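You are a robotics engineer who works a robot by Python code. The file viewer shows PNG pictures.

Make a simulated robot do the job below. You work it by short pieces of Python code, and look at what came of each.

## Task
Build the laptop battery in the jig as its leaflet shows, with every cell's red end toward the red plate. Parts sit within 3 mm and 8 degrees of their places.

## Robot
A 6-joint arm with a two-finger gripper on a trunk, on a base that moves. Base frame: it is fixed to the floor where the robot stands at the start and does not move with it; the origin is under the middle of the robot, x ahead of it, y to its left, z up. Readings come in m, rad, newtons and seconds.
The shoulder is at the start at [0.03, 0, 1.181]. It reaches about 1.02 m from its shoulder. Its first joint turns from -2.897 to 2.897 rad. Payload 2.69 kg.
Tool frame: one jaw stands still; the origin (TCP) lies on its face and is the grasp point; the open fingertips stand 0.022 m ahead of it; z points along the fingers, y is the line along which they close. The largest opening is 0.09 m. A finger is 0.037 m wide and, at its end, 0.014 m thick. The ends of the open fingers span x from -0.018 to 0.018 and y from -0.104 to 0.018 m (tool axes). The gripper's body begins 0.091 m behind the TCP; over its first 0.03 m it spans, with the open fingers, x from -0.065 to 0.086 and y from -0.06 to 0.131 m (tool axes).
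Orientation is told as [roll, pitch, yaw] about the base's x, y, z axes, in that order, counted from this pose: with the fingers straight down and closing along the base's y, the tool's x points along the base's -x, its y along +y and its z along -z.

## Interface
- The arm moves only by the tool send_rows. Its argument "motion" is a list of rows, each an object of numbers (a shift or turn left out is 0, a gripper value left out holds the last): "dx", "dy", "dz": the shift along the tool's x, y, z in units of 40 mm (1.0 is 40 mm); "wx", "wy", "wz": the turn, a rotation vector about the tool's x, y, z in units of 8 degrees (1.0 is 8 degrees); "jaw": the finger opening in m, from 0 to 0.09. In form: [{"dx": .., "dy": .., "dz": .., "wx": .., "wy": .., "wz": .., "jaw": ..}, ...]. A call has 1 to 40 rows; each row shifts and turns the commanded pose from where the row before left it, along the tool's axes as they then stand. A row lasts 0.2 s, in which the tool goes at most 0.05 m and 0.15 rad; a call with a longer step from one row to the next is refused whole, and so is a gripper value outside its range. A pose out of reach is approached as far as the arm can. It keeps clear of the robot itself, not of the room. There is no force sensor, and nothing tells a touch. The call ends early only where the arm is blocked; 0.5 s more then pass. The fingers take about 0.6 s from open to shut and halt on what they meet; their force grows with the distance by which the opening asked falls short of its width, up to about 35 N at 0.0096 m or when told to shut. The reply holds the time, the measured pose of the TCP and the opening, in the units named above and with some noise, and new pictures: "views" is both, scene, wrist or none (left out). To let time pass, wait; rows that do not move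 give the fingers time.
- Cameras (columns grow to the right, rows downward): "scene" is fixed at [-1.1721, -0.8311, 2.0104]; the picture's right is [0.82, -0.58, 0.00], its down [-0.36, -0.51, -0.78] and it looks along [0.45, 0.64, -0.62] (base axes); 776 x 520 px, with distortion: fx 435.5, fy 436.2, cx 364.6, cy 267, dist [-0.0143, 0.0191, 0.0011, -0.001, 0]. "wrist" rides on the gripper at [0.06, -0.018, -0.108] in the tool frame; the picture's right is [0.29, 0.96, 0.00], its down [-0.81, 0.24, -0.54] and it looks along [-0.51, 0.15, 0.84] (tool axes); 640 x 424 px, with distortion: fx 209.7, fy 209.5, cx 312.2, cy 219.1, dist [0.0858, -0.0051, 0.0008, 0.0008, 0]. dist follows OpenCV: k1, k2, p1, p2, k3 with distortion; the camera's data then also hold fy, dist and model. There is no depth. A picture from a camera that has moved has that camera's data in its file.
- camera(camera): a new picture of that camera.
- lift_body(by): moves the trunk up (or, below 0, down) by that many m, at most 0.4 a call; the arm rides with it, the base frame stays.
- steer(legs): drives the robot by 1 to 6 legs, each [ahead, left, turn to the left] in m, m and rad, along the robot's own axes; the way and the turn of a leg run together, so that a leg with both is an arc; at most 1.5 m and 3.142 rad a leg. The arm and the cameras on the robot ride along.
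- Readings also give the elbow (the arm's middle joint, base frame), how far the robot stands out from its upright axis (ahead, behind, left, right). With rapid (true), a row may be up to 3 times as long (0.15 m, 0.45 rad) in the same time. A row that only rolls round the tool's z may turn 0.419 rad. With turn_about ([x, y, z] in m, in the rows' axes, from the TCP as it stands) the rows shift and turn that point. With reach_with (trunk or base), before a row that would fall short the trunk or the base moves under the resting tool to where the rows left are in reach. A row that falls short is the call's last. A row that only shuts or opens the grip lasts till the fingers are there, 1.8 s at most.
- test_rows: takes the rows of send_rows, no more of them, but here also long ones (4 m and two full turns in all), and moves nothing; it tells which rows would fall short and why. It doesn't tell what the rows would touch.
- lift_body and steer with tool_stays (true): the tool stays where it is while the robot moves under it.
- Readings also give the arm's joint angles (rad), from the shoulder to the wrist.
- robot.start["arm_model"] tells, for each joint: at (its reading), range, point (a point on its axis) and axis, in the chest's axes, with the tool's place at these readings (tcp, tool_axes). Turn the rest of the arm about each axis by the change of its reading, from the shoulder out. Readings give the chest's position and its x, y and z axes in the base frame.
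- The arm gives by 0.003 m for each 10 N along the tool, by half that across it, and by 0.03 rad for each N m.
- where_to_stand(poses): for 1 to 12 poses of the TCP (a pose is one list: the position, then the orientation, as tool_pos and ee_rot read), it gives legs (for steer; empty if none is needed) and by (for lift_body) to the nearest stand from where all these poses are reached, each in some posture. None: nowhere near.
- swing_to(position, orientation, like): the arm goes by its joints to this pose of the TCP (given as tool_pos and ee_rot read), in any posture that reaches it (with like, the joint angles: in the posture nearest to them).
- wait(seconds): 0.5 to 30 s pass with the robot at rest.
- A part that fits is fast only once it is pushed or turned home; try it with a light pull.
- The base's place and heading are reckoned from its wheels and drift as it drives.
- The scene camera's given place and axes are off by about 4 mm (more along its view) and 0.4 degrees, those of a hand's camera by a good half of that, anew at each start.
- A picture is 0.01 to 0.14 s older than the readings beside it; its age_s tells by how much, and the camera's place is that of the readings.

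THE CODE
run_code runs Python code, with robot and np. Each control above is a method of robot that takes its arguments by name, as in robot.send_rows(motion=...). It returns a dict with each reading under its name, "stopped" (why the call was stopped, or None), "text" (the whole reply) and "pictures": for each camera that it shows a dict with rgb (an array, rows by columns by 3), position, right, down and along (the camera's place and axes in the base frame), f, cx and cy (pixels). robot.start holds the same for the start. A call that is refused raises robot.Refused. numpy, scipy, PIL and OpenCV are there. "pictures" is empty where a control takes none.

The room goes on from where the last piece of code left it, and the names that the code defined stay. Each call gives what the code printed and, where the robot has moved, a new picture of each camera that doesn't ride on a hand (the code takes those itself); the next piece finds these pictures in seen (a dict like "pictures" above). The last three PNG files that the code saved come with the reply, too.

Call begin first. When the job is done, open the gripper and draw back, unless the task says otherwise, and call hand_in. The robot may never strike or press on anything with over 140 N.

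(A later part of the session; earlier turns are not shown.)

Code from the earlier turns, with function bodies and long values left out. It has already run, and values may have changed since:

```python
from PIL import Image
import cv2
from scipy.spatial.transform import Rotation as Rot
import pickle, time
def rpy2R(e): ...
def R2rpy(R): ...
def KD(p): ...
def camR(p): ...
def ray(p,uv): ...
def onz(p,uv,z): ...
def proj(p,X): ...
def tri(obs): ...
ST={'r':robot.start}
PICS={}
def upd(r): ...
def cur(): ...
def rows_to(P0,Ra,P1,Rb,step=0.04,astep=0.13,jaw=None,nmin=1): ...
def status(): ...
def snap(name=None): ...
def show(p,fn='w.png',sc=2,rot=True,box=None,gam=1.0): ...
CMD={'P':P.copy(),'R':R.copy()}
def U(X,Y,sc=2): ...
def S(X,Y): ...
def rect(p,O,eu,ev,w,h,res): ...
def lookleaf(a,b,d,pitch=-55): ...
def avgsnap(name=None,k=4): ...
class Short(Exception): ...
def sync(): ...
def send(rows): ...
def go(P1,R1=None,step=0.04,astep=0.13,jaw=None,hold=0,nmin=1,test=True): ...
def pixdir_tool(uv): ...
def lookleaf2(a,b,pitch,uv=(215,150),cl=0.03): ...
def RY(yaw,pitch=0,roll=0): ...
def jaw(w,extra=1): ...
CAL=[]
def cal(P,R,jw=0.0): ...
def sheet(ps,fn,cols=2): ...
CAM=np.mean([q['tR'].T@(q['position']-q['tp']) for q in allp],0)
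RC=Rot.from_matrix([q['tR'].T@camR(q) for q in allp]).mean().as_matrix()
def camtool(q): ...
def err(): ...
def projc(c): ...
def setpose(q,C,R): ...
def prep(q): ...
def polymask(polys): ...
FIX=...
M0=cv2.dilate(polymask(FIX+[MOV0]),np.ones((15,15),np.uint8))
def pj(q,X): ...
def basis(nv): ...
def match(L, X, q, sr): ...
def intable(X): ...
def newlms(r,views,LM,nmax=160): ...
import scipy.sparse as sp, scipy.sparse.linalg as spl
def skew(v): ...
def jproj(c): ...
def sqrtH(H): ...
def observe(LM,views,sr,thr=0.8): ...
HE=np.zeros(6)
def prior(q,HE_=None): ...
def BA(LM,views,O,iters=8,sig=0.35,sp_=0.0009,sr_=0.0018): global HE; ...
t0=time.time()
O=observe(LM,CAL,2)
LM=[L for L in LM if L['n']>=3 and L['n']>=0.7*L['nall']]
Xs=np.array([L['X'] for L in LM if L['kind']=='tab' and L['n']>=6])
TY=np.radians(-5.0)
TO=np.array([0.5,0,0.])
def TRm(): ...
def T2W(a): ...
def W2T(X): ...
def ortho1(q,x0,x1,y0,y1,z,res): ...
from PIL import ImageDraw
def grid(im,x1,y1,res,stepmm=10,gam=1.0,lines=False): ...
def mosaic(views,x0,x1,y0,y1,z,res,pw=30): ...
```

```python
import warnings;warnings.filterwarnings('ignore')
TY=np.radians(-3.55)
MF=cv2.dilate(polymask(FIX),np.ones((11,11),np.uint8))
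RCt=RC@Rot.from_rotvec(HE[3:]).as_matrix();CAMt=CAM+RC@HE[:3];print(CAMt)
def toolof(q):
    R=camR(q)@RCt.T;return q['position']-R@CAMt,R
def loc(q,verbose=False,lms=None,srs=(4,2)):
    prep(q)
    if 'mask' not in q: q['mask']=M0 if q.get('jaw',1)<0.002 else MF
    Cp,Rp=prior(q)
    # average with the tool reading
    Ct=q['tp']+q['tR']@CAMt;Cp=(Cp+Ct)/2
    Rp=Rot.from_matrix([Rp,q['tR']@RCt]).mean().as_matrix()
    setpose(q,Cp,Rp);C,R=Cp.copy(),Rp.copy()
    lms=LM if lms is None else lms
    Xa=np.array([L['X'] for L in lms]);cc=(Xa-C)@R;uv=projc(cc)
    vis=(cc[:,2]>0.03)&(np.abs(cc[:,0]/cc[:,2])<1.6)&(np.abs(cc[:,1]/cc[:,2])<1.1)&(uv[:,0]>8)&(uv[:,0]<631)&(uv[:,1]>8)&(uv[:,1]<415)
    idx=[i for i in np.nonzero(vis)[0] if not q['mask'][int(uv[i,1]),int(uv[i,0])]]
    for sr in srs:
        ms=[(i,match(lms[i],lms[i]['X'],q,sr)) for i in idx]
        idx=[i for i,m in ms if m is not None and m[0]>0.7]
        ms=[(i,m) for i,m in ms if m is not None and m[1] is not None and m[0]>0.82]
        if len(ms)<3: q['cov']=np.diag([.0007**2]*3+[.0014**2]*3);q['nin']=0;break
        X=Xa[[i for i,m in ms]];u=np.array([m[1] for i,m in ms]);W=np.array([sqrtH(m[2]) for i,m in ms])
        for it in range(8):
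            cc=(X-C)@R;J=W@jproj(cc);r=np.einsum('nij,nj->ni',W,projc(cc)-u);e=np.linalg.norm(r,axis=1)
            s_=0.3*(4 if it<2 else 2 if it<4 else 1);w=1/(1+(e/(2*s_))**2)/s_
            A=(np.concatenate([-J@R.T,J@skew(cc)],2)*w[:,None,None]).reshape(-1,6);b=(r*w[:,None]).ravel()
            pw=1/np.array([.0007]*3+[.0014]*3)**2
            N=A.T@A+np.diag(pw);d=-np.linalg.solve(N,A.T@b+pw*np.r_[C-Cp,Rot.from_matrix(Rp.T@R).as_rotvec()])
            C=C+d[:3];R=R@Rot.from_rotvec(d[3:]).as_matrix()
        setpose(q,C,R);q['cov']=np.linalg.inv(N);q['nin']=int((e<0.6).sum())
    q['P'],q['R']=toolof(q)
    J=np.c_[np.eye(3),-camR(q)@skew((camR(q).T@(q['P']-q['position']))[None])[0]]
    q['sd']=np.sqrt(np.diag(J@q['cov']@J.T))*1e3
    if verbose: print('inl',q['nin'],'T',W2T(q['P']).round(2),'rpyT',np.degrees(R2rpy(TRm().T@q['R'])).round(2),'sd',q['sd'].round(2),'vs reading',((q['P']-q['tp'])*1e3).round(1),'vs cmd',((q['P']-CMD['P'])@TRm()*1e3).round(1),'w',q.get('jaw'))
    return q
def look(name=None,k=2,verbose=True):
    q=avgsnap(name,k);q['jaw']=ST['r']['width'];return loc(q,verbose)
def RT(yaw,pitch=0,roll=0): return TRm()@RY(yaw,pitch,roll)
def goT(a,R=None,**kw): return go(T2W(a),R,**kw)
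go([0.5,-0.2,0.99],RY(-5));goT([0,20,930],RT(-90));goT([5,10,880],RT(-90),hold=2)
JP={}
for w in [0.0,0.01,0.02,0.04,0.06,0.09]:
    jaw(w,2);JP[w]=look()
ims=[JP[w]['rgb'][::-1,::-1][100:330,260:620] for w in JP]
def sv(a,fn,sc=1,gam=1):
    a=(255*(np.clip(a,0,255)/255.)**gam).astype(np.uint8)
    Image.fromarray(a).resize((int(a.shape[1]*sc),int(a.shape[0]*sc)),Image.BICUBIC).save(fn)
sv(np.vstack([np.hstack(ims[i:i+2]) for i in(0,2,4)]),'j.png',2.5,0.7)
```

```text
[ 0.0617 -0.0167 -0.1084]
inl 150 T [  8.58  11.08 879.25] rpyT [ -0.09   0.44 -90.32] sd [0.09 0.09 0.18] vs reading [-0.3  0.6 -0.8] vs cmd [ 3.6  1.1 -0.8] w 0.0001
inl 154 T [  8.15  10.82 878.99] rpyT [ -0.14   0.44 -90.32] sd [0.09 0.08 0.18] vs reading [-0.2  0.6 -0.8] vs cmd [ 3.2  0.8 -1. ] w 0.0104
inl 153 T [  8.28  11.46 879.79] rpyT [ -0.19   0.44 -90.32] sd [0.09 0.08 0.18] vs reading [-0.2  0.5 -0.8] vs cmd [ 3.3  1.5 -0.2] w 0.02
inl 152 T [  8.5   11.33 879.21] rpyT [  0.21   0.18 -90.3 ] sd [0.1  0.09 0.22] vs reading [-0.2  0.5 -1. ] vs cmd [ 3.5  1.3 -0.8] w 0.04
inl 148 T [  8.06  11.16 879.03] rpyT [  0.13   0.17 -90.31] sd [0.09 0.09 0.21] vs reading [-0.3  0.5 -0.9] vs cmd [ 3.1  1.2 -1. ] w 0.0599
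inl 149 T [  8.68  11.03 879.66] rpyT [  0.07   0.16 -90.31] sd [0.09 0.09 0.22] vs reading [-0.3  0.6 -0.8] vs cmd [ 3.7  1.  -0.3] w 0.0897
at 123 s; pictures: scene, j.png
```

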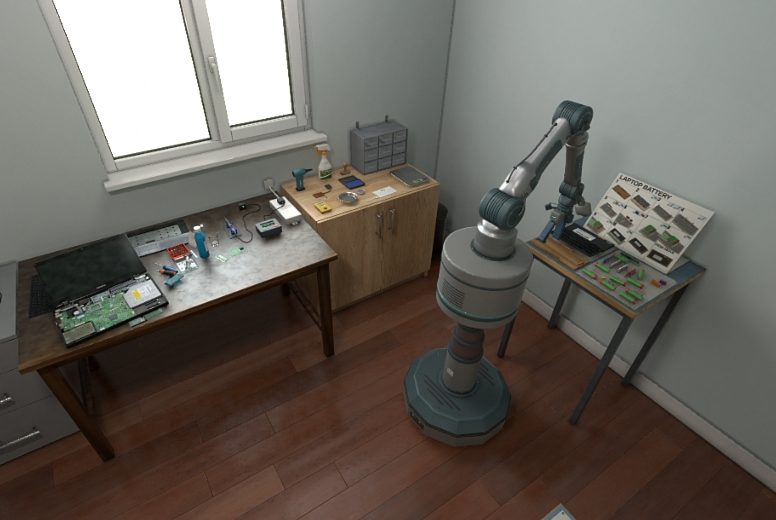

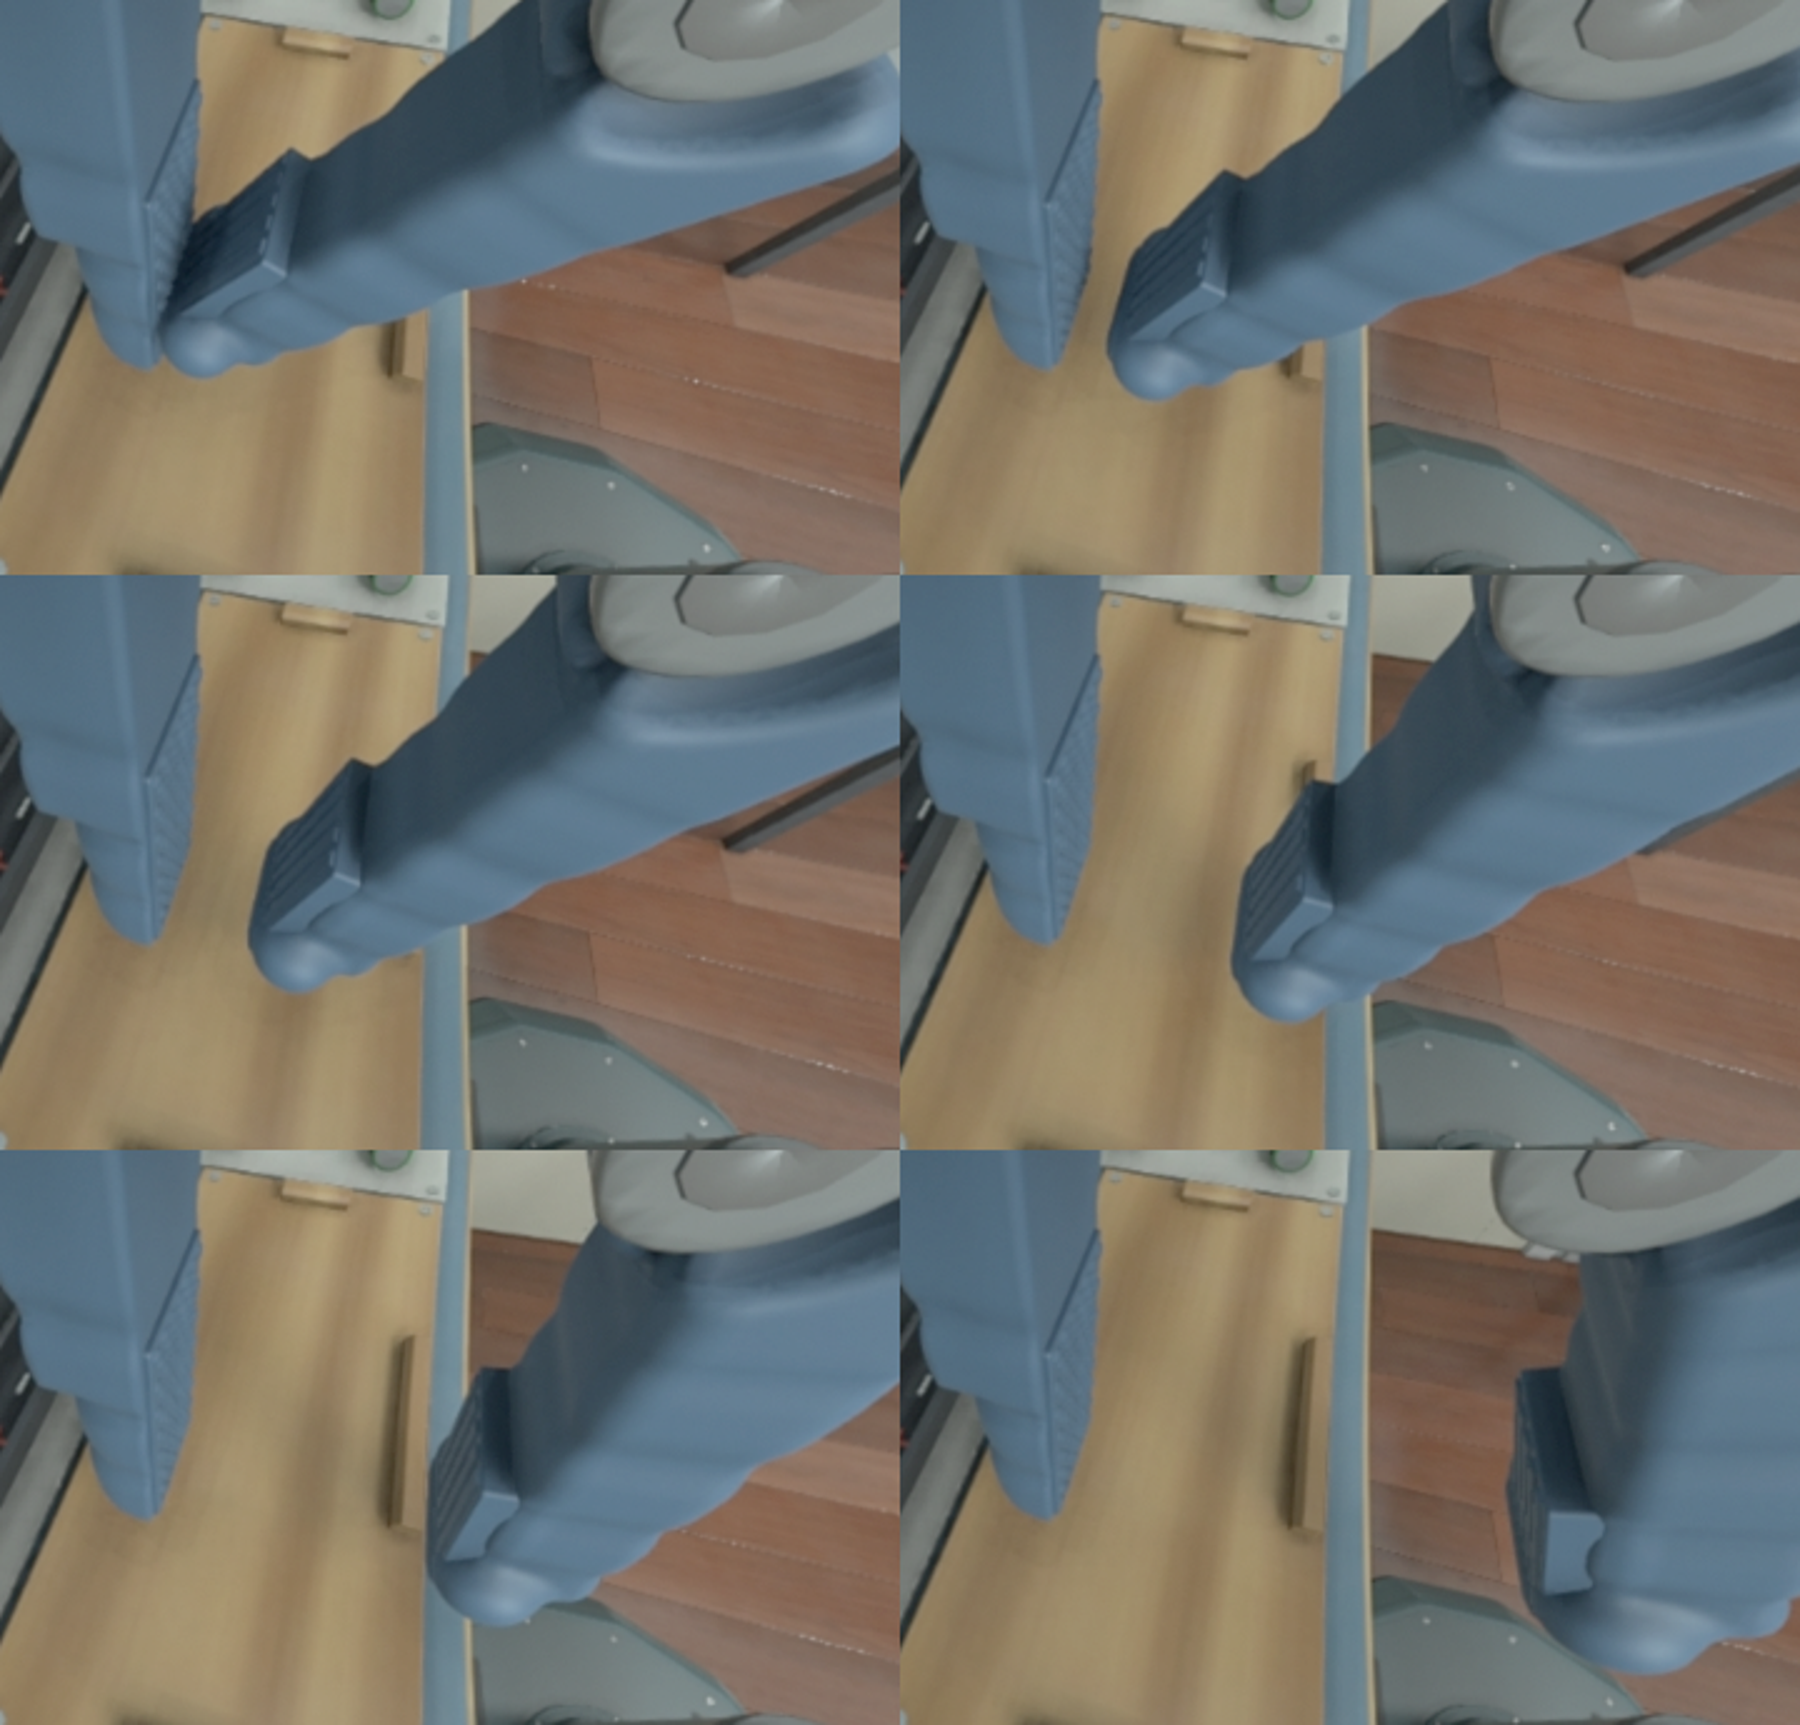

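```python
from scipy.optimize import least_squares
QT=dict(CAL[0]);setpose(QT,CAMt,RCt)   # camera in the tool frame
def J2(X,Y): return np.array([639.5-(260+X/2.5),423.5-(100+Y/2.5)])
def sym(a,b):
    f=lambda p: np.r_[pj(QT,np.array(p)*1e-3)-J2(*a),pj(QT,np.array([-p[0],p[1],p[2]])*1e-3)-J2(*b)]
    s_=least_squares(f,[15,-10,0]);return s_.x.round(1),np.abs(s_.fun).max().round(2)
print('fixed top',sym((148,205),(198,80)))
print('fixed tip',sym((155,365),(192,262)))
pp=[]
for w,a,b in [(0,(267,265),(292,149)),(10,(305,287),(327,170)),(20,(338,302),(353,184)),(40,(407,328),(413,206)),(60,(490,347),(482,218)),(90,(648,362),(618,226))]:
    s_=sym(a,b);print(w,s_);pp.append(s_[0])
for w,a,b in [(0,(178,318),(200,213)),(10,(217,338),(237,243)),(20,(268,358),(268,268)),(40,(350,385),(342,295)),(60,(447,408),(431,320)),(90,(645,440),(608,340))]:
    print('pad low',w,sym(a,b))
pp=np.array(pp)[:,1:]
s_=least_squares(lambda p:np.linalg.norm(pp-p[:2],axis=1)-p[2],[-60,-80,80]);print(s_.x,s_.fun)
ang=np.degrees(np.arctan2(pp[:,0]-s_.x[0],pp[:,1]-s_.x[1]));print(ang)
a=JP[0.02]['rgb'][::-1,::-1][120:275,262:430];b=JP[0.0]['rgb'][::-1,::-1][120:275,262:430]
sv(np.hstack([a,b]),'j.png',5,0.7)
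```

```text
fixed top (array([ 14.8,   0.8, -45.2]), np.float64(0.07))
fixed tip (array([16.2,  0.5, 18. ]), np.float64(0.62))
0 (array([ 13.4, -18.8, -34.8]), np.float64(0.62))
10 (array([ 13.5, -26. , -31.2]), np.float64(0.08))
20 (array([ 13.5, -31.8, -29. ]), np.float64(0.61))
40 (array([ 13.5, -43.8, -26.3]), np.float64(0.57))
60 (array([ 13.6, -56. , -26.9]), np.float64(1.18))
90 (array([ 12.7, -73.9, -32.3]), np.float64(0.87))
pad low 0 (array([14.1, -3.1, -7.8]), np.float64(2.38))
pad low 10 (array([ 13.1, -12.5,  -0.8]), np.float64(1.19))
pad low 20 (array([ 12. , -23.1,   5. ]), np.float64(3.95))
pad low 40 (array([ 11.7, -42.2,   8.2]), np.float64(3.98))
pad low 60 (array([ 11. , -62.6,   8. ]), np.float64(3.71))
pad low 90 (array([ 10.9, -92.4,  -2. ]), np.float64(3.81))
[-48.6465 -82.4525  56.1425] [ 0.0853 -0.1097 -0.0981  0.2187 -0.1054  0.0092]
[ 32.0604  23.8388  17.4932   4.9329  -7.5404 -26.7269]
at 123 s; pictures: j.png
```

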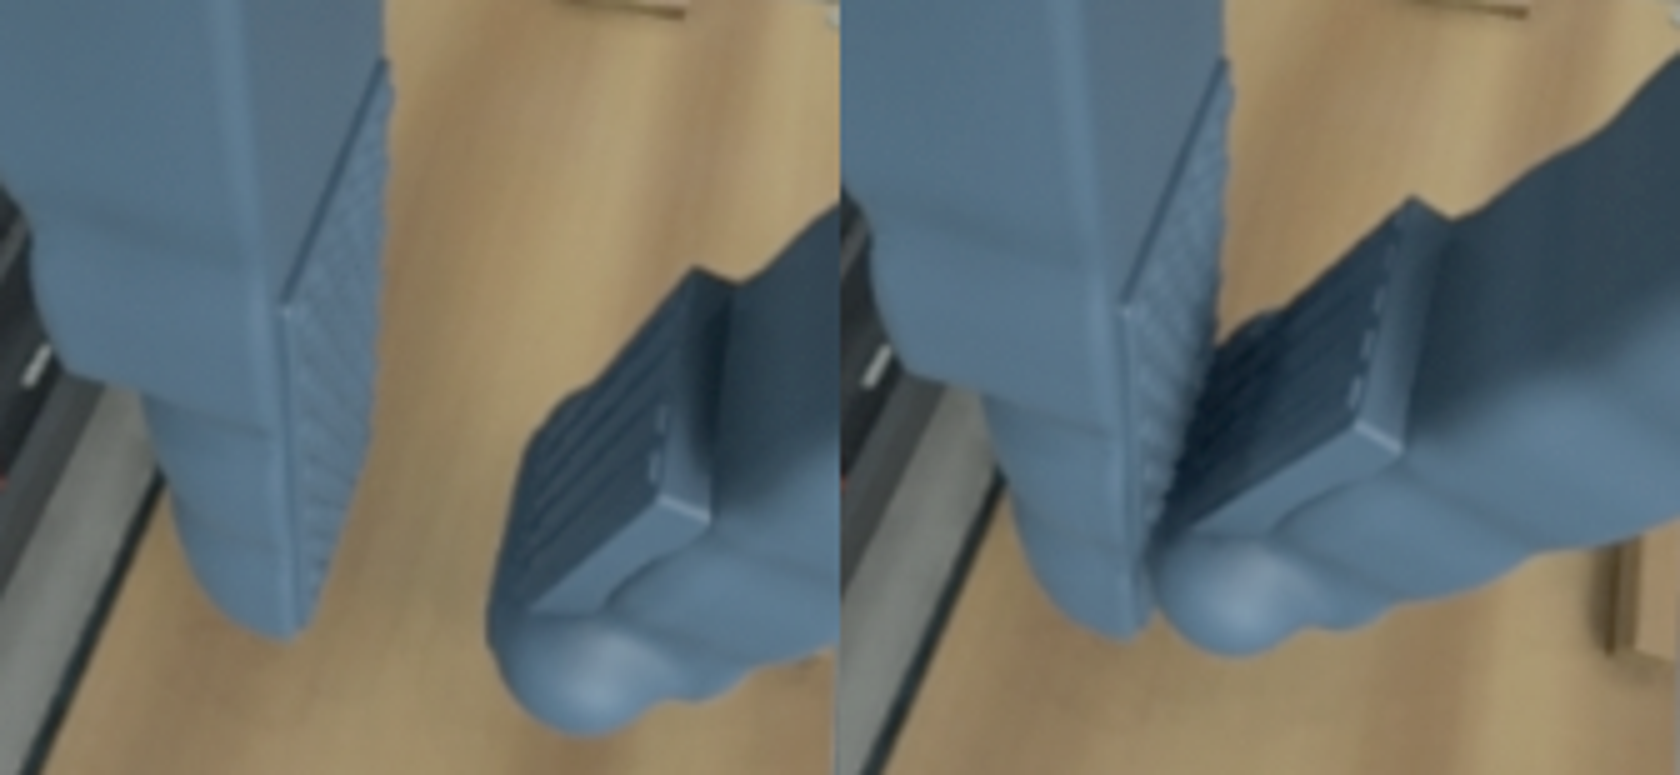

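```python
def grads(q):
    if 'gx' not in q:
        im=cv2.GaussianBlur(q['im'],(0,0),0.5)
        q['gx']=cv2.Sobel(im,cv2.CV_32F,1,0,ksize=3)/8;q['gy']=cv2.Sobel(im,cv2.CV_32F,0,1,ksize=3)/8
    return q['gx'],q['gy']
def xsec(views,axis,a0,a1,l0,l1,z0,z1,res=0.2,ns=7,F=None,cap=0.6):
    # lines along table axis (0:X,1:Y) from a0..a1; lateral l; returns edge evidence [z,l]
    F=F or T2W
    ls=l0+(np.arange(int((l1-l0)/res))+.5)*res;zs=z1-(np.arange(int((z1-z0)/res))+.5)*res
    Lg,Zg=np.meshgrid(ls,zs);tot=0;cnt=1e-6
    def P(a): 
        A=np.full_like(Lg,a);return F(np.stack([A,Lg,Zg] if axis==0 else [Lg,A,Zg],-1))
    Ps=[P(a) for a in np.linspace(a0,a1,ns)];dirv=P(a0+1)[0,0]-Ps[0][0,0]
    for q in views:
        gx,gy=grads(q);acc=0;k=0
        for X in Ps:
            cc=(X-q['position'])@camR(q);cm=cc[cc.shape[0]//2,cc.shape[1]//2]
            if cm[2]<0.03: continue
            uv=projc(cc).astype(np.float32);t=projc(cm+dirv@camR(q))-projc(cm);t/=np.linalg.norm(t)
            uv[(np.abs(cc[...,0]/cc[...,2])>1.6)|(np.abs(cc[...,1]/cc[...,2])>1.1)]=-10
            ok=cv2.remap((1-q['mask']).astype(np.float32),uv[...,0],uv[...,1],cv2.INTER_LINEAR)>0.99
            if not ok.any(): continue
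            g=cv2.remap(gx*np.float32(-t[1])+gy*np.float32(t[0]),uv[...,0],uv[...,1],cv2.INTER_CUBIC)
            acc=acc+g*ok[...,None];k=k+ok
        if np.ndim(k)==0: continue
        good=k>=2;e=np.linalg.norm(acc/np.maximum(k,1)[...,None],axis=-1)
        tot=tot+np.tanh(e/cap)*good;cnt=cnt+good
    return tot/np.maximum(cnt,3),ls,zs
def showx(E,ls,zs,sc=1,st=5):
    a=cv2.applyColorMap((255*np.clip(E/E.max(),0,1)).astype(np.uint8),cv2.COLORMAP_INFERNO)[...,::-1]
    im=Image.fromarray(a).resize((int(a.shape[1]*sc),int(a.shape[0]*sc)),Image.BICUBIC);d=ImageDraw.Draw(im);res=ls[1]-ls[0]
    for l in np.arange(np.ceil(ls[0]/st)*st,ls[-1],st):
        u=((l-ls[0])/res+.5)*sc;d.line([(u,0),(u,6)],fill='white');d.text((u-8,7),'%g'%l,fill='white')
    for z in np.arange(np.ceil(zs[-1]/5)*5,zs[0],5):
        v=((zs[0]-z)/res+.5)*sc;d.line([(0,v),(6,v)],fill='white');d.text((8,v-5),'%g'%z,fill='white')
    return im
def peaks(E,ls,zs,thr=0.5,n=12):
    mx=(E==cv2.dilate(E.astype(np.float64),np.ones((7,7))))&(E>thr*E.max());mx[0]=mx[-1]=False
    j,i=np.nonzero(mx);o=np.argsort(-E[j,i])[:n]
    return sorted([(round(float(ls[i[k]]),1),round(float(zs[j[k]]),1),round(float(E[j[k],i[k]]),2)) for k in o])
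def vcat(ims,fn):
    W_=max(i.size[0] for i in ims);o=Image.new('RGB',(W_,sum(i.size[1]+4 for i in ims)));y=0
    for i in ims: o.paste(i,(0,y));y+=i.size[1]+4
    o.save(fn)
t0=time.time();ims=[]
for args in [(1,-65,-10,-80,-40),(1,-65,-10,25,75),(1,20,60,25,75),(1,-120,-80,135,175),(1,-50,30,225,260)]:
    X_=xsec(CAL,*args,815,842,0.25);print(args,peaks(*X_));ims.append(showx(*X_,sc=3))
print(time.time()-t0);vcat(ims,'x.png')
```

```text
(1, -65, -10, -80, -40) [(-66.6, 831.1, 0.94), (-61.1, 819.1, 0.95), (-61.1, 821.9, 0.96), (-60.4, 824.6, 0.95), (-59.4, 826.9, 0.95), (-58.9, 833.6, 1.0), (-54.6, 829.9, 0.96), (-53.9, 834.6, 0.95), (-53.4, 828.6, 0.96), (-52.4, 834.1, 0.94), (-52.1, 835.9, 0.95), (-51.4, 839.6, 0.91)]
(1, -65, -10, 25, 75) [(32.9, 830.1, 0.88), (40.9, 833.9, 1.0), (42.6, 839.6, 0.97), (44.9, 822.4, 0.98), (47.4, 815.6, 0.97), (47.4, 817.6, 0.96), (48.9, 822.1, 1.0), (58.6, 835.6, 0.92), (59.6, 833.9, 0.93), (60.6, 829.4, 0.89), (61.6, 826.1, 0.88), (70.9, 834.6, 0.93)]
(1, 20, 60, 25, 75) [(43.9, 827.6, 1.0), (44.4, 831.1, 0.99), (44.9, 823.4, 0.99), (47.1, 834.4, 0.87), (47.6, 816.1, 0.98), (48.1, 817.1, 0.98), (48.9, 815.6, 0.96), (48.9, 822.4, 1.0), (58.4, 835.9, 0.98), (59.6, 833.9, 0.96), (60.6, 830.9, 0.94), (61.6, 826.9, 0.95)]
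(1, -120, -80, 135, 175) [(141.9, 839.9, 0.89), (146.1, 834.1, 0.81), (146.4, 818.6, 0.74), (147.9, 830.1, 0.75), (148.1, 828.9, 0.74), (148.4, 835.6, 0.8), (148.4, 839.6, 0.91), (148.9, 819.1, 0.75), (148.9, 831.4, 0.83), (153.9, 833.9, 0.89), (154.1, 830.1, 0.81), (154.6, 826.1, 0.8)]
(1, -50, 30, 225, 260) [(238.9, 841.6, 0.72), (241.1, 836.1, 0.9), (241.9, 840.1, 0.77), (244.9, 831.6, 0.96), (250.4, 827.6, 0.96), (252.1, 832.1, 0.74), (254.9, 828.9, 0.62), (255.9, 817.4, 0.67), (257.1, 822.6, 0.76), (257.6, 826.4, 0.55), (258.9, 819.6, 0.73), (259.9, 840.4, 0.53)]
9.204988241195679
at 123 s; pictures: x.png
```

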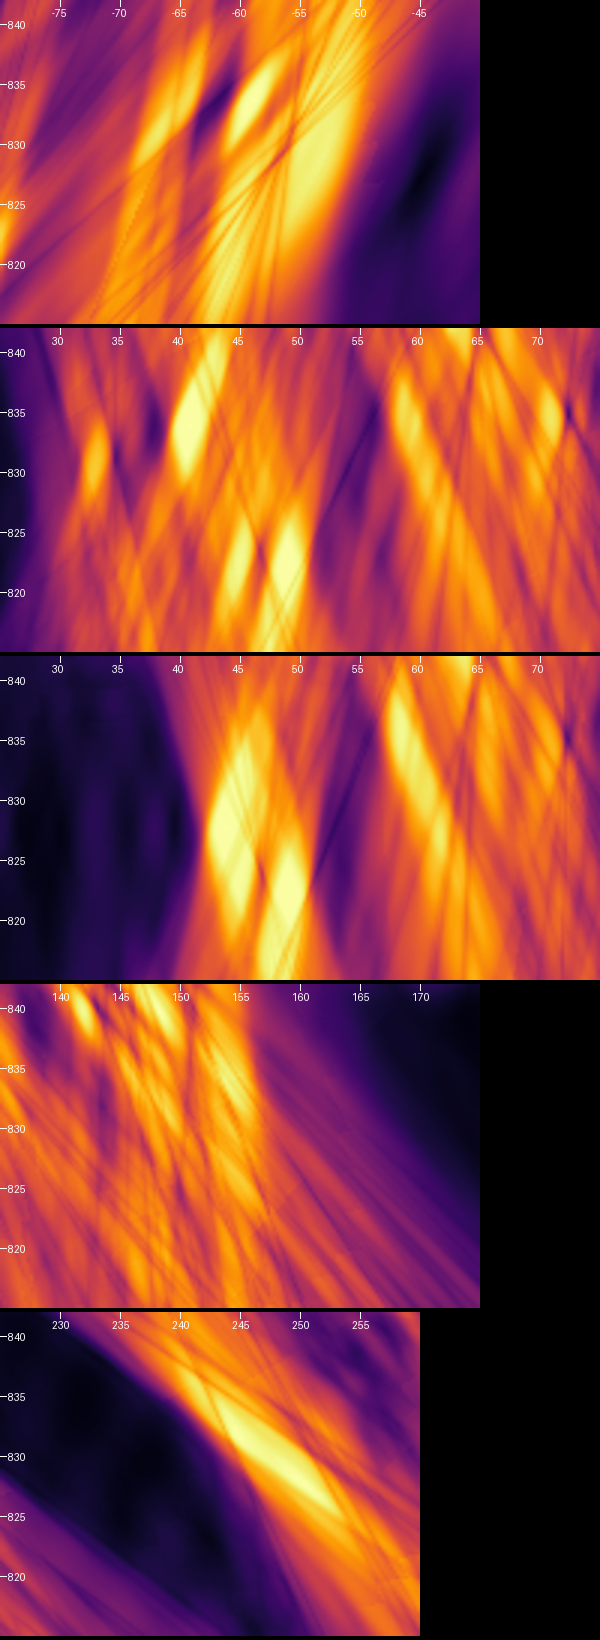

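```python
jaw(0.0)
CL=[]
def close(a,R,lst=CL,k=4):
    goT(a,R,hold=1);q=look(None,k,False);lst.append(q);print(len(lst)-1,q['nin'],q['sd'].round(2),W2T(q['P']).round(1),(W2T(q['P'])-a).round(1));return q
for a in [(-40,-40,878),(52,-50,878),(76,-50,878),(110,-100,878),(140,-60,878),(140,-140,878),(110,-10,878)]:
    close(a,RT(-90))
goT([110,-10,920],RT(-90));goT([110,-40,920],RT(90))
for a in [(40,-20,878),(90,-10,878),(135,-10,878),(135,-80,878),(175,-20,878),(222,-20,885)]:
    close(a,RT(90))
status()
sheet(CL[:9],'a.png',3)
```

```text
0 105 [0.14 0.11 0.2 ] [-37.3 -35.3 876.7] [ 2.7  4.7 -1.3]
1 127 [0.05 0.06 0.11] [ 54.6 -46.  877. ] [ 2.6  4.  -1. ]
2 134 [0.04 0.05 0.09] [ 78.5 -45.4 876.3] [ 2.5  4.6 -1.7]
3 110 [0.04 0.05 0.07] [110.4 -97.8 877.4] [ 0.4  2.2 -0.6]
4 97 [0.04 0.05 0.06] [140.6 -59.7 875.9] [ 0.6  0.3 -2.1]
5 80 [0.06 0.05 0.07] [ 141.6 -139.8  875.8] [ 1.6  0.2 -2.2]
6 110 [0.05 0.06 0.11] [110.4 -10.  875.2] [ 0.4 -0.  -2.8]
7 57 [0.06 0.07 0.11] [ 40.9 -19.7 877.6] [ 0.9  0.3 -0.4]
8 46 [0.07 0.06 0.11] [ 91.2 -11.8 877.2] [ 1.2 -1.8 -0.8]
9 82 [0.06 0.05 0.09] [135.8 -10.5 878. ] [ 0.8 -0.5  0. ]
10 95 [0.06 0.06 0.08] [138.6 -80.3 876.6] [ 3.6 -0.3 -1.4]
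11 105 [0.06 0.04 0.07] [174.2 -19.8 876.9] [-0.8  0.2 -1.1]
12 90 [0.08 0.07 0.14] [221.8 -19.4 884.6] [-0.2  0.6 -0.4]
t 143.8 pos [ 0.7202 -0.0318  0.885 ] rpy [ 0.29 -0.17 86.29] w 0.0 q [ 0.05  1.08  0.    1.2   0.    0.86 -1.56]
at 144 s; pictures: scene, a.png
```

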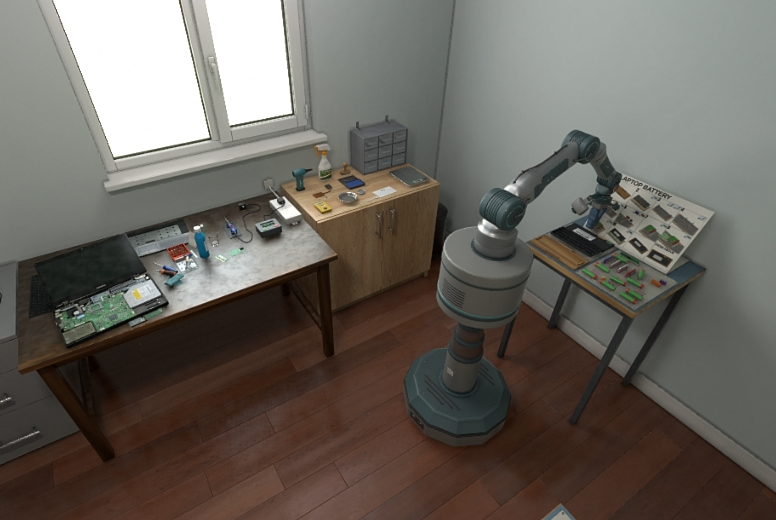

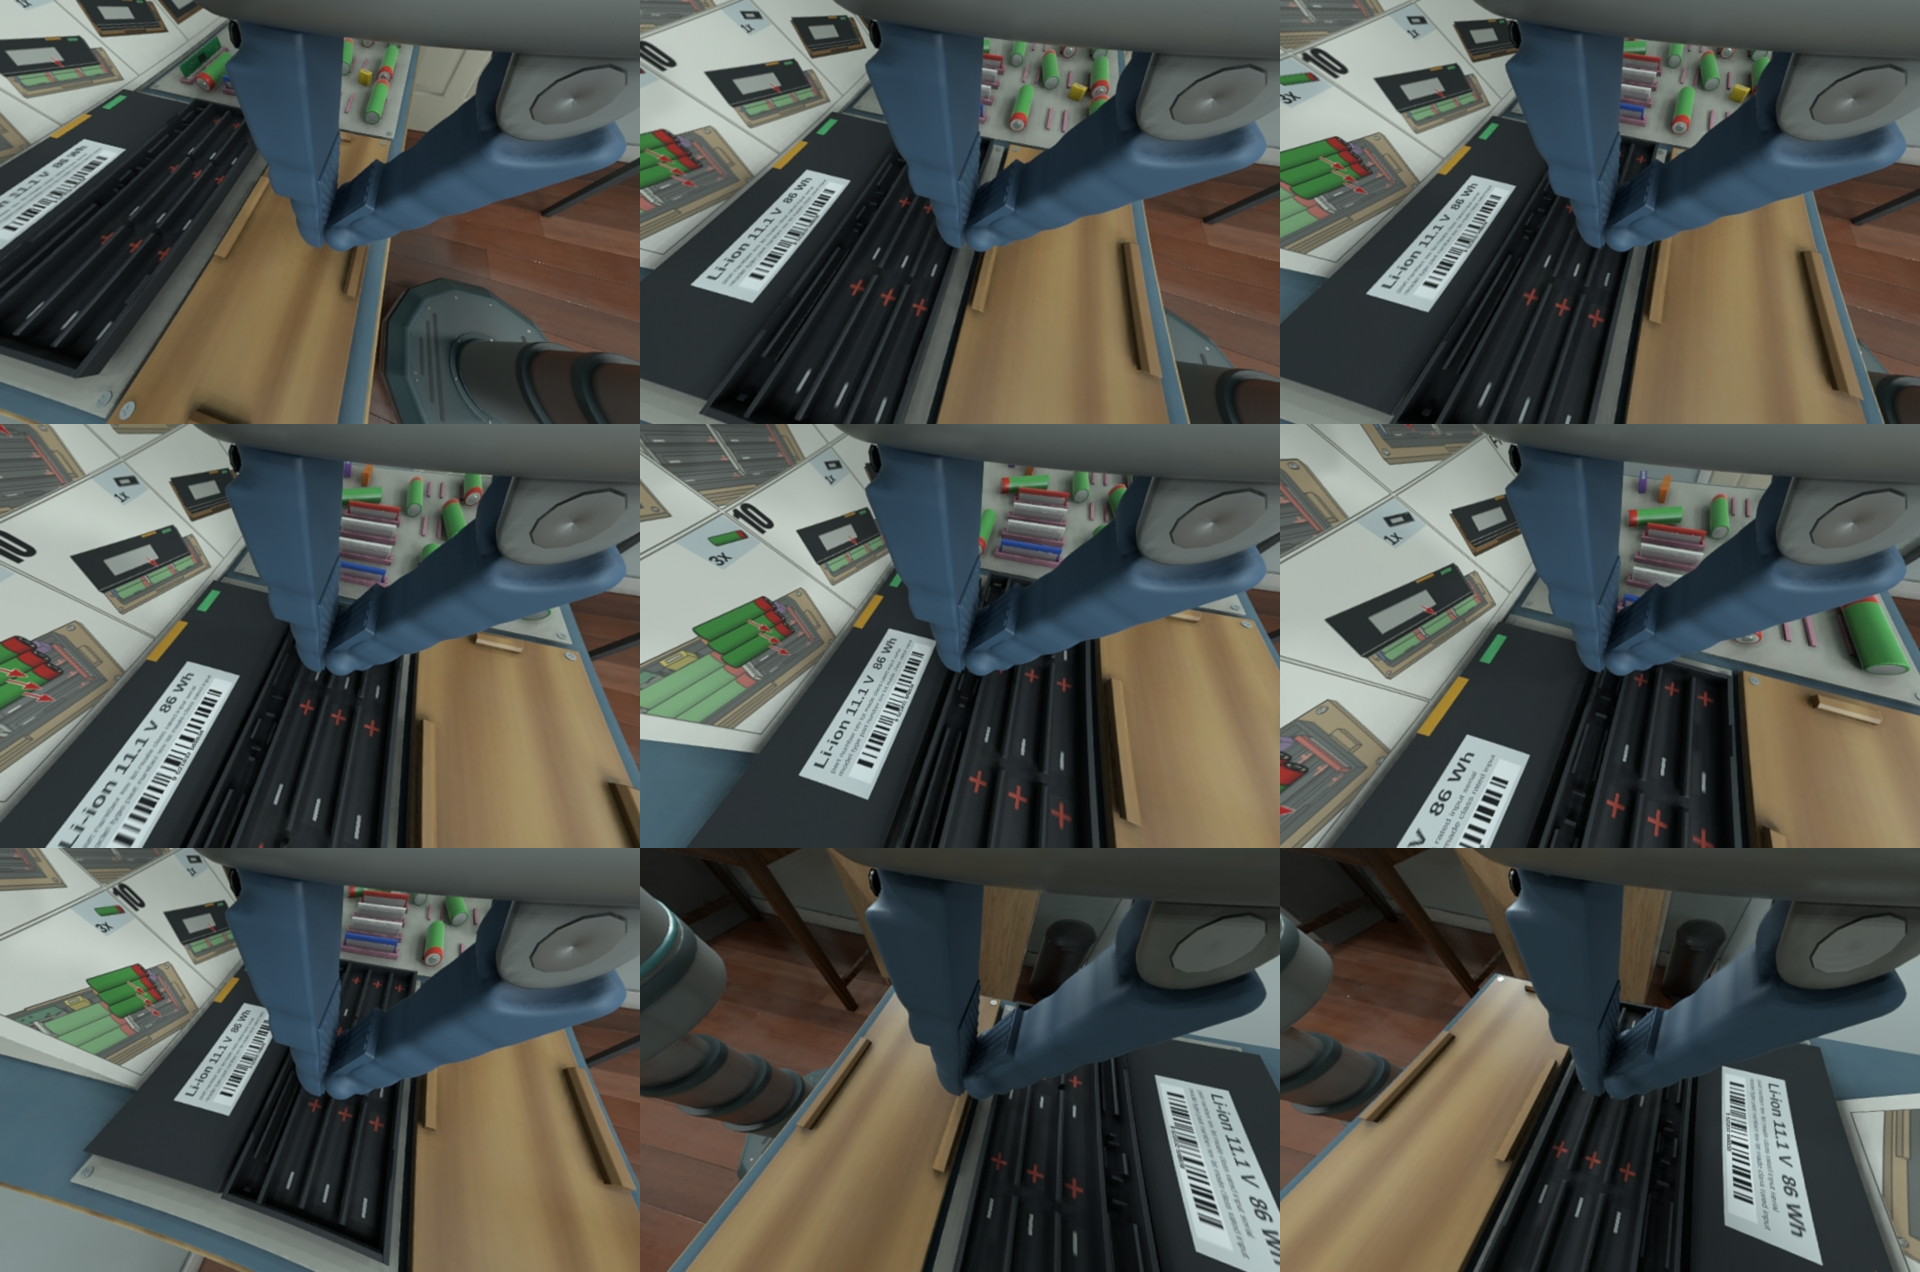

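```python
def avgsnap(name=None,k=4):
    ps=[snap() for i in range(k)]
    p=ps[-1];p['rgb']=np.mean([q['rgb'] for q in ps],0).astype(np.float32)
    if name: PICS[name]=p
    return p
goT([170,-30,930],RT(90));goT([150,-30,930],RT(0))
t0=time.time()
for a in [(165,40,878),(165,-30,878),(165,-100,878)]:
    close(a,RT(0,-12),k=8)
print(time.time()-t0);status()
def bright(a,lo=0,hi=90): return 255*np.clip((np.asarray(a,float)-lo)/(hi-lo),0,1)**0.8
for k,q in enumerate(CL[-3:]): sv(bright(q['rgb'][::-1,::-1][190:,:],5,80),f'c{k}.png',3)
```

```text
13 54 [0.06 0.06 0.09] [162.1  39.9 876.3] [-2.9 -0.1 -1.7]
14 50 [0.05 0.05 0.08] [165.8 -29.6 875.1] [ 0.8  0.4 -2.9]
15 108 [0.04 0.05 0.08] [ 166.1 -100.6  876. ] [ 1.1 -0.6 -2. ]
18.976508378982544
t 151.4 pos [ 0.6584 -0.1099  0.8768] rpy [  0.52 -12.15  -3.67] w 0.0 q [ 0.19  0.91  0.    1.64  0.09  0.38 -0.2 ]
at 151 s; pictures: scene, c0.png, c1.png, c2.png
```

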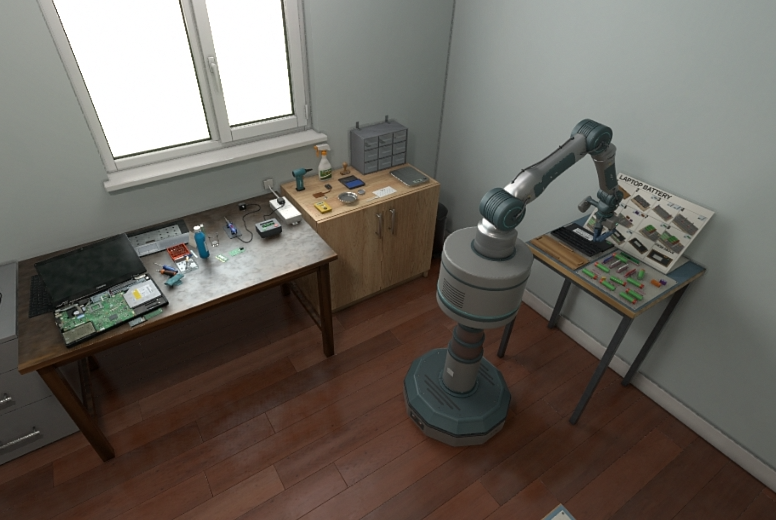

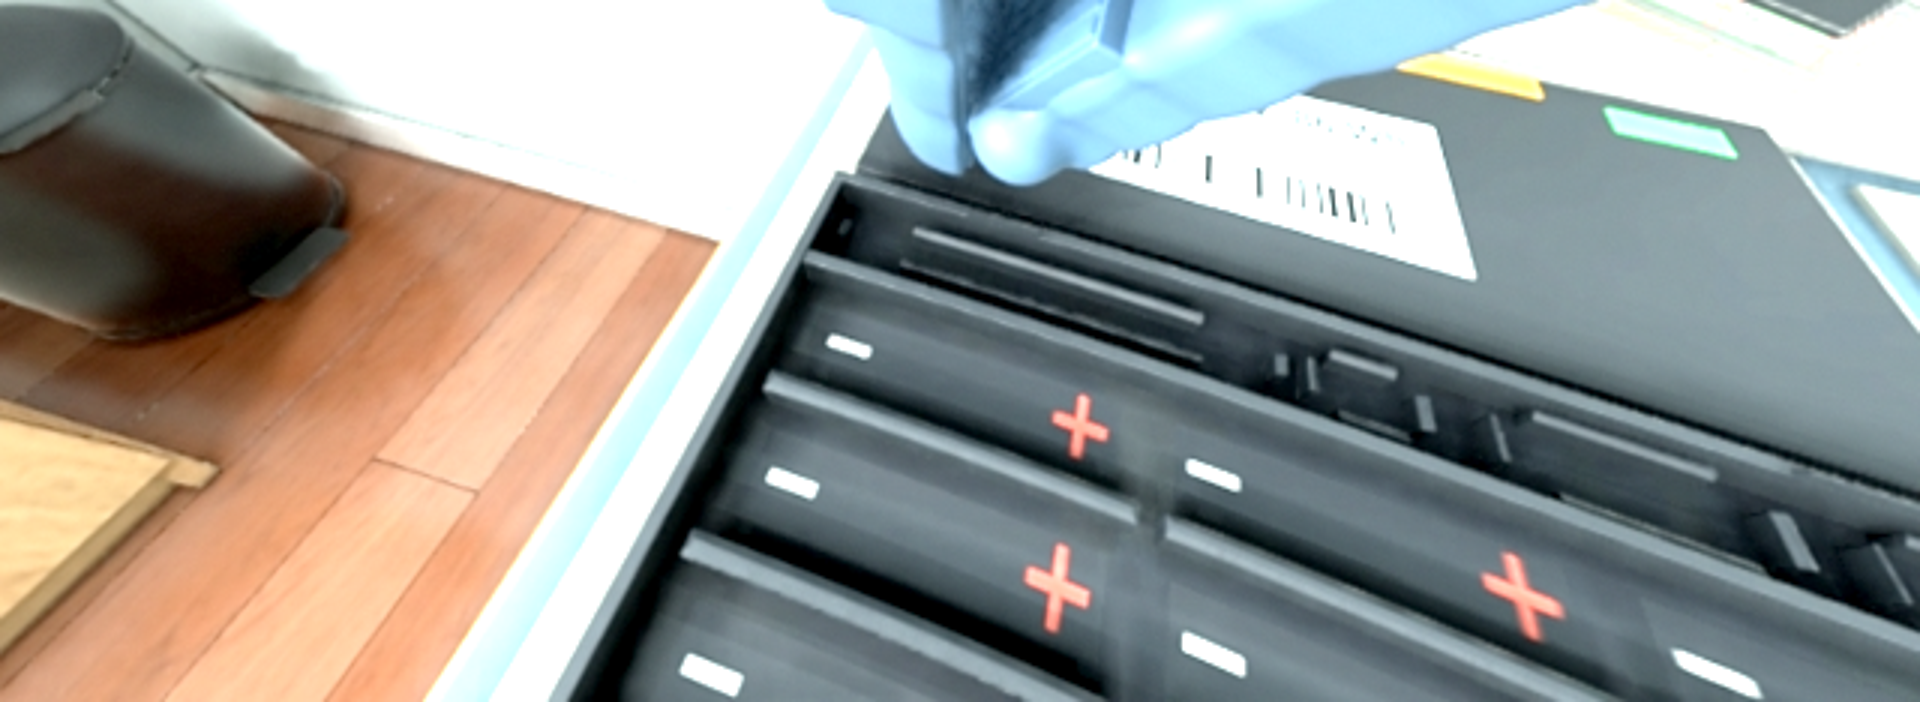

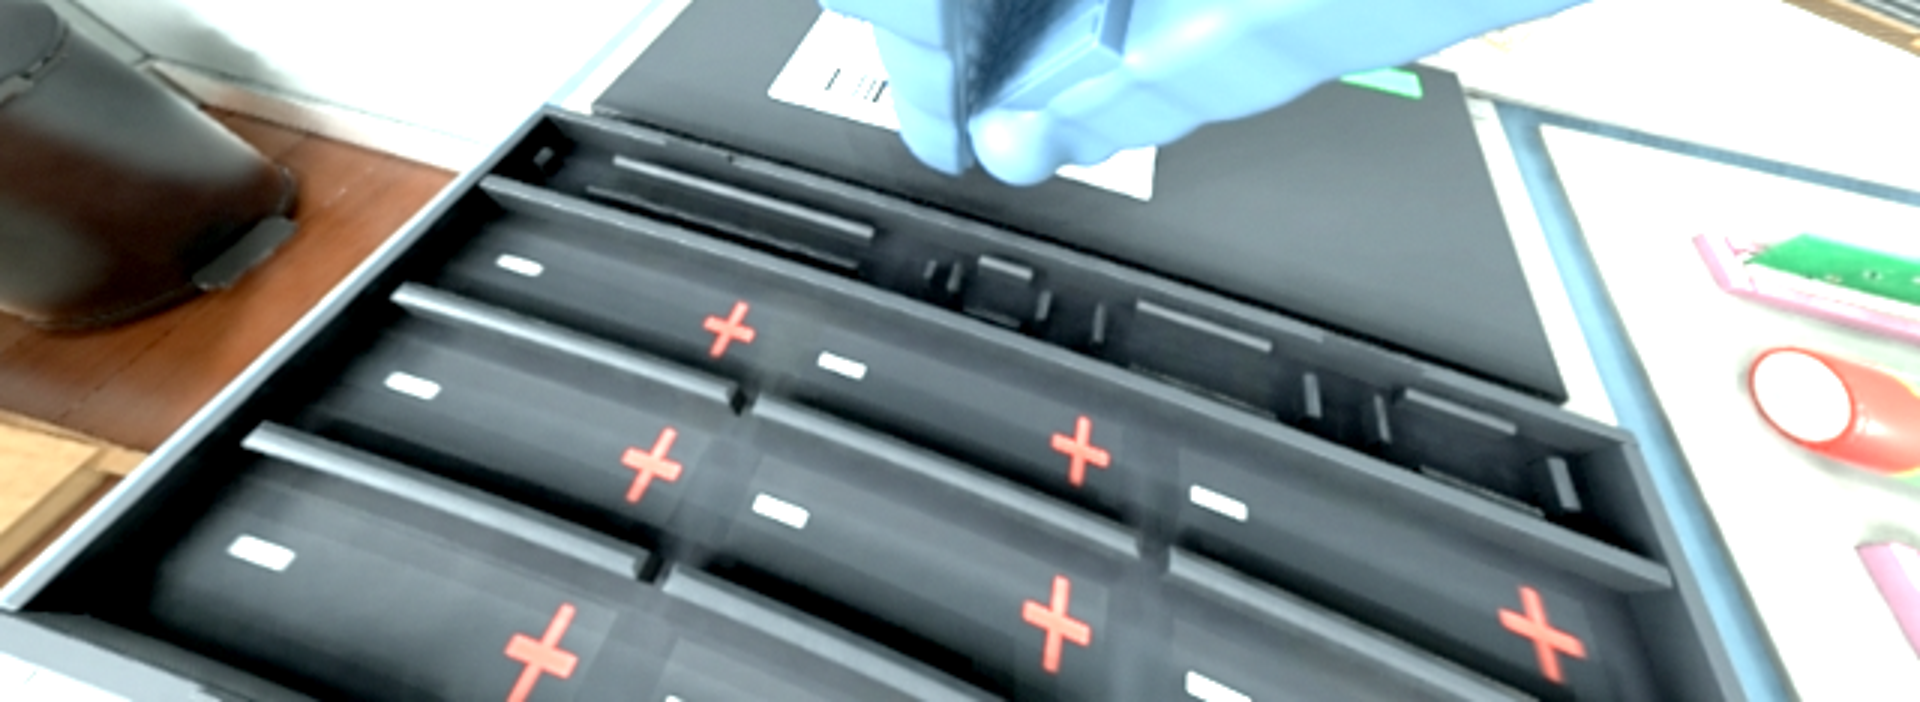

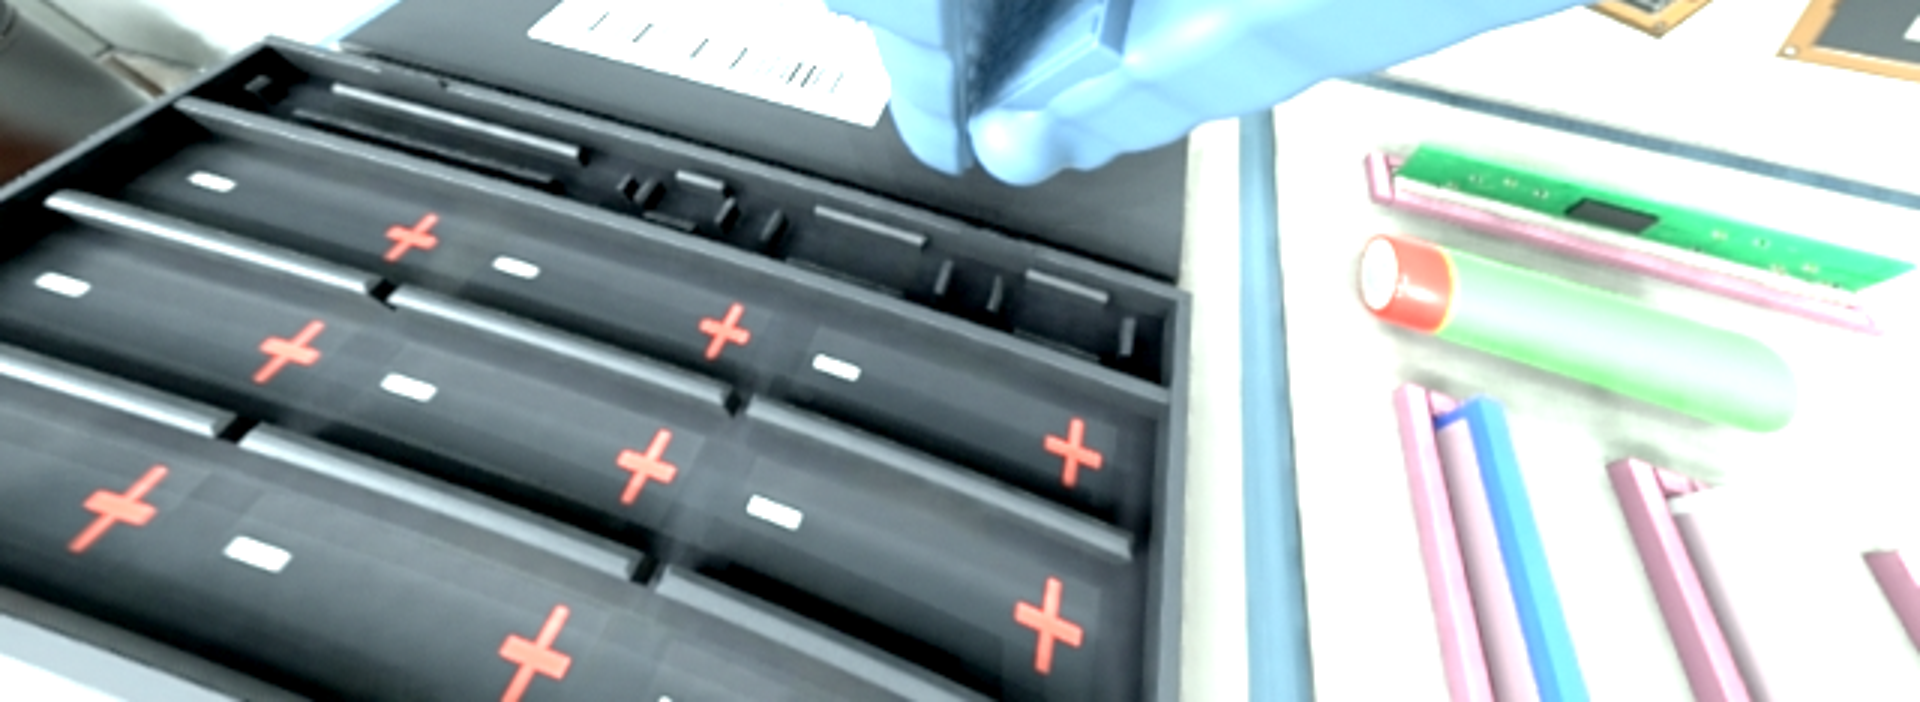

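```python
def ck(q,X,Y,sc=3,x0=0,y0=190): return (q,np.array([639.5-(x0+(X+.5)/sc),423.5-(y0+(Y+.5)/sc)]))
def T3(name,*o):
    X,e=tri(o);print(name,W2T(X).round(1),np.abs(e).max());return W2T(X)
c0,c1,c2=CL[-3:]
def TT(name,a,b,c_): return T3(name,*[ck(q,*p_) for q,p_ in((c0,a),(c1,b),(c2,c_)) if p_])
TT('tray FL',(838,172),(545,104),(269,37));TT('tray FR',None,(1634,434),(1189,294))
TT('part L',(806,258),(484,181),(180,102));TT('part R',None,(1668,576),(1163,393))
TT('rib2 L',(769,380),(398,291),(55,198));TT('rib2 1R',(1135,517),(733,392),(372,283));TT('rib2 2L',(1168,527),(756,403),(394,296))
TT('rib2 2R',None,(1138,549),(728,396));TT('rib2 3L',None,(1171,559),(751,404))
TT('rib1 L',(688,542),(253,432),None);TT('rib1 1R',None,(643,560),(226,421));TT('rib1 2L',None,(668,577),(246,435))
TT('plus',(1080,426),(729,329),(412,237));TT('plus',(1057,588),(651,465),(289,351));TT('plus',None,(541,655),(118,508))
TT('lid NL',(858,163),(594,100),(345,42));TT('lid NR',None,(1563,392),(1178,272));TT('lid FR',(1764,128),(1456,73),None)
TT('pcb back L',(915,231),(615,160),(333,88));TT('pcb back R',(1202,318),(872,232),(580,153))
TT('pcb front L',(903,262),(590,190),(295,112));TT('pcb front R',(1200,358),(858,265),(553,178))
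TT('pcb endL',(845,227),(544,157),(258,82));TT('pcb endR',(1281,363),(930,268),(626,183))
TT('yel endL',(1313,374),(954,277),(648,190));TT('yel endR',(1425,412),(1044,304),(726,211));TT('yel backL',(1329,355),(980,260),(678,175));TT('yel backR',(1396,373),(1032,274),(724,186))
TT('yel frontL',(1340,416),(968,312),(646,215));TT('yel frontR',(1410,438),(1020,325),(694,228))
TT('or endL',(1497,436),(1099,322),(772,226));TT('or endR',(1792,542),(1312,395),(943,277));TT('or backL',(1533,415),(1138,304),(816,210));TT('or backR',(1716,476),(1271,347),(924,241))
TT('or frontL',(1562,495),(1130,366),(786,260));TT('pu endL',None,(1382,417),(995,293));TT('pu endR',None,(1563,483),(1127,336));TT('pu backL',None,(1406,395),(1028,274));TT('pu backR',None,(1516,429),(1107,298))
```

```text
tray FL [146.5  69.7 844.8] 0.4
tray FR [ 146.5 -148.7  845.4] 0.2
part L [127.1  67.4 843.7] 0.2
part R [ 127.1 -144.9  845.7] 0.1
rib2 L [105.2  63.3 843.2] 0.4
rib2 1R [105.4  -1.8 843.3] 1.2
rib2 2L [105.1  -6.8 843.1] 0.7
rib2 2R [105.3 -72.1 842.5] 0.5
rib2 3L [105.3 -76.8 843.4] 0.1
rib1 L [ 83.2  63.3 843.5] 0.1
rib1 1R [ 83.7  -2.3 843.9] 0.1
rib1 2L [ 83.   -6.8 843.9] 0.1
plus [116.5   7.7 834.9] 0.1
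plus [ 94.2   7.8 834.9] 0.2
plus [ 72.1   7.5 835.4] 0.2
lid NL [156.7  70.6 833.2] 0.8
lid NR [ 156.5 -149.1  833.7] 0.3
lid FR [ 242.2 -149.5  833.8] 0.0
pcb back L [140.2  49.  840.7] 0.2
pcb back R [141.  -12.1 839.8] 0.3
pcb front L [132.5  48.8 841.2] 0.7
pcb front R [133.4 -12.1 840.1] 0.4
pcb endL [136.7  63.7 840.8] 0.3
pcb endR [137.1 -26.7 840. ] 0.3
yel endL [136.9 -32.2 840.1] 0.4
yel endR [137.1 -50.9 840. ] 0.2
yel backL [142.  -35.9 839.6] 0.3
yel backR [142.4 -47.1 840.1] 0.3
yel frontL [131.2 -36.3 840.4] 0.6
yel frontR [131.6 -47.2 840.6] 0.2
or endL [137.1 -61.9 840. ] 0.5
or endR [ 136.8 -100.8  840.1] 0.4
or backL [143.1 -69.  839.9] 0.3
or backR [143.1 -94.3 840.1] 0.1
or frontL [130.8 -68.7 840.8] 0.6
pu endL [ 136.7 -111.9  841.1] 0.4
pu endR [ 136.8 -138.7  840.6] 0.1
pu backL [ 142.9 -117.4  839.8] 0.1
pu backR [ 142.9 -134.   840.6] 0.3
at 151 s; pictures: none, as the robot has not moved
```

```python
sv(bright(CL[0]['rgb'][::-1,::-1][200:424,0:260],5,110),'c0.png',5)
goT([100,-100,900],RT(0,-12));goT([40,-40,900],RT(0,-12))
q=close((35,-40,868),RT(0,-15),k=4)
sv(bright(q['rgb'][::-1,::-1][100:330,:],5,130),'c1.png',3)
```

```text
16 85 [0.09 0.09 0.09] [ 36.2 -40.1 870.5] [ 1.2 -0.1  2.5]
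at 155 s; pictures: scene, c0.png, c1.png
```

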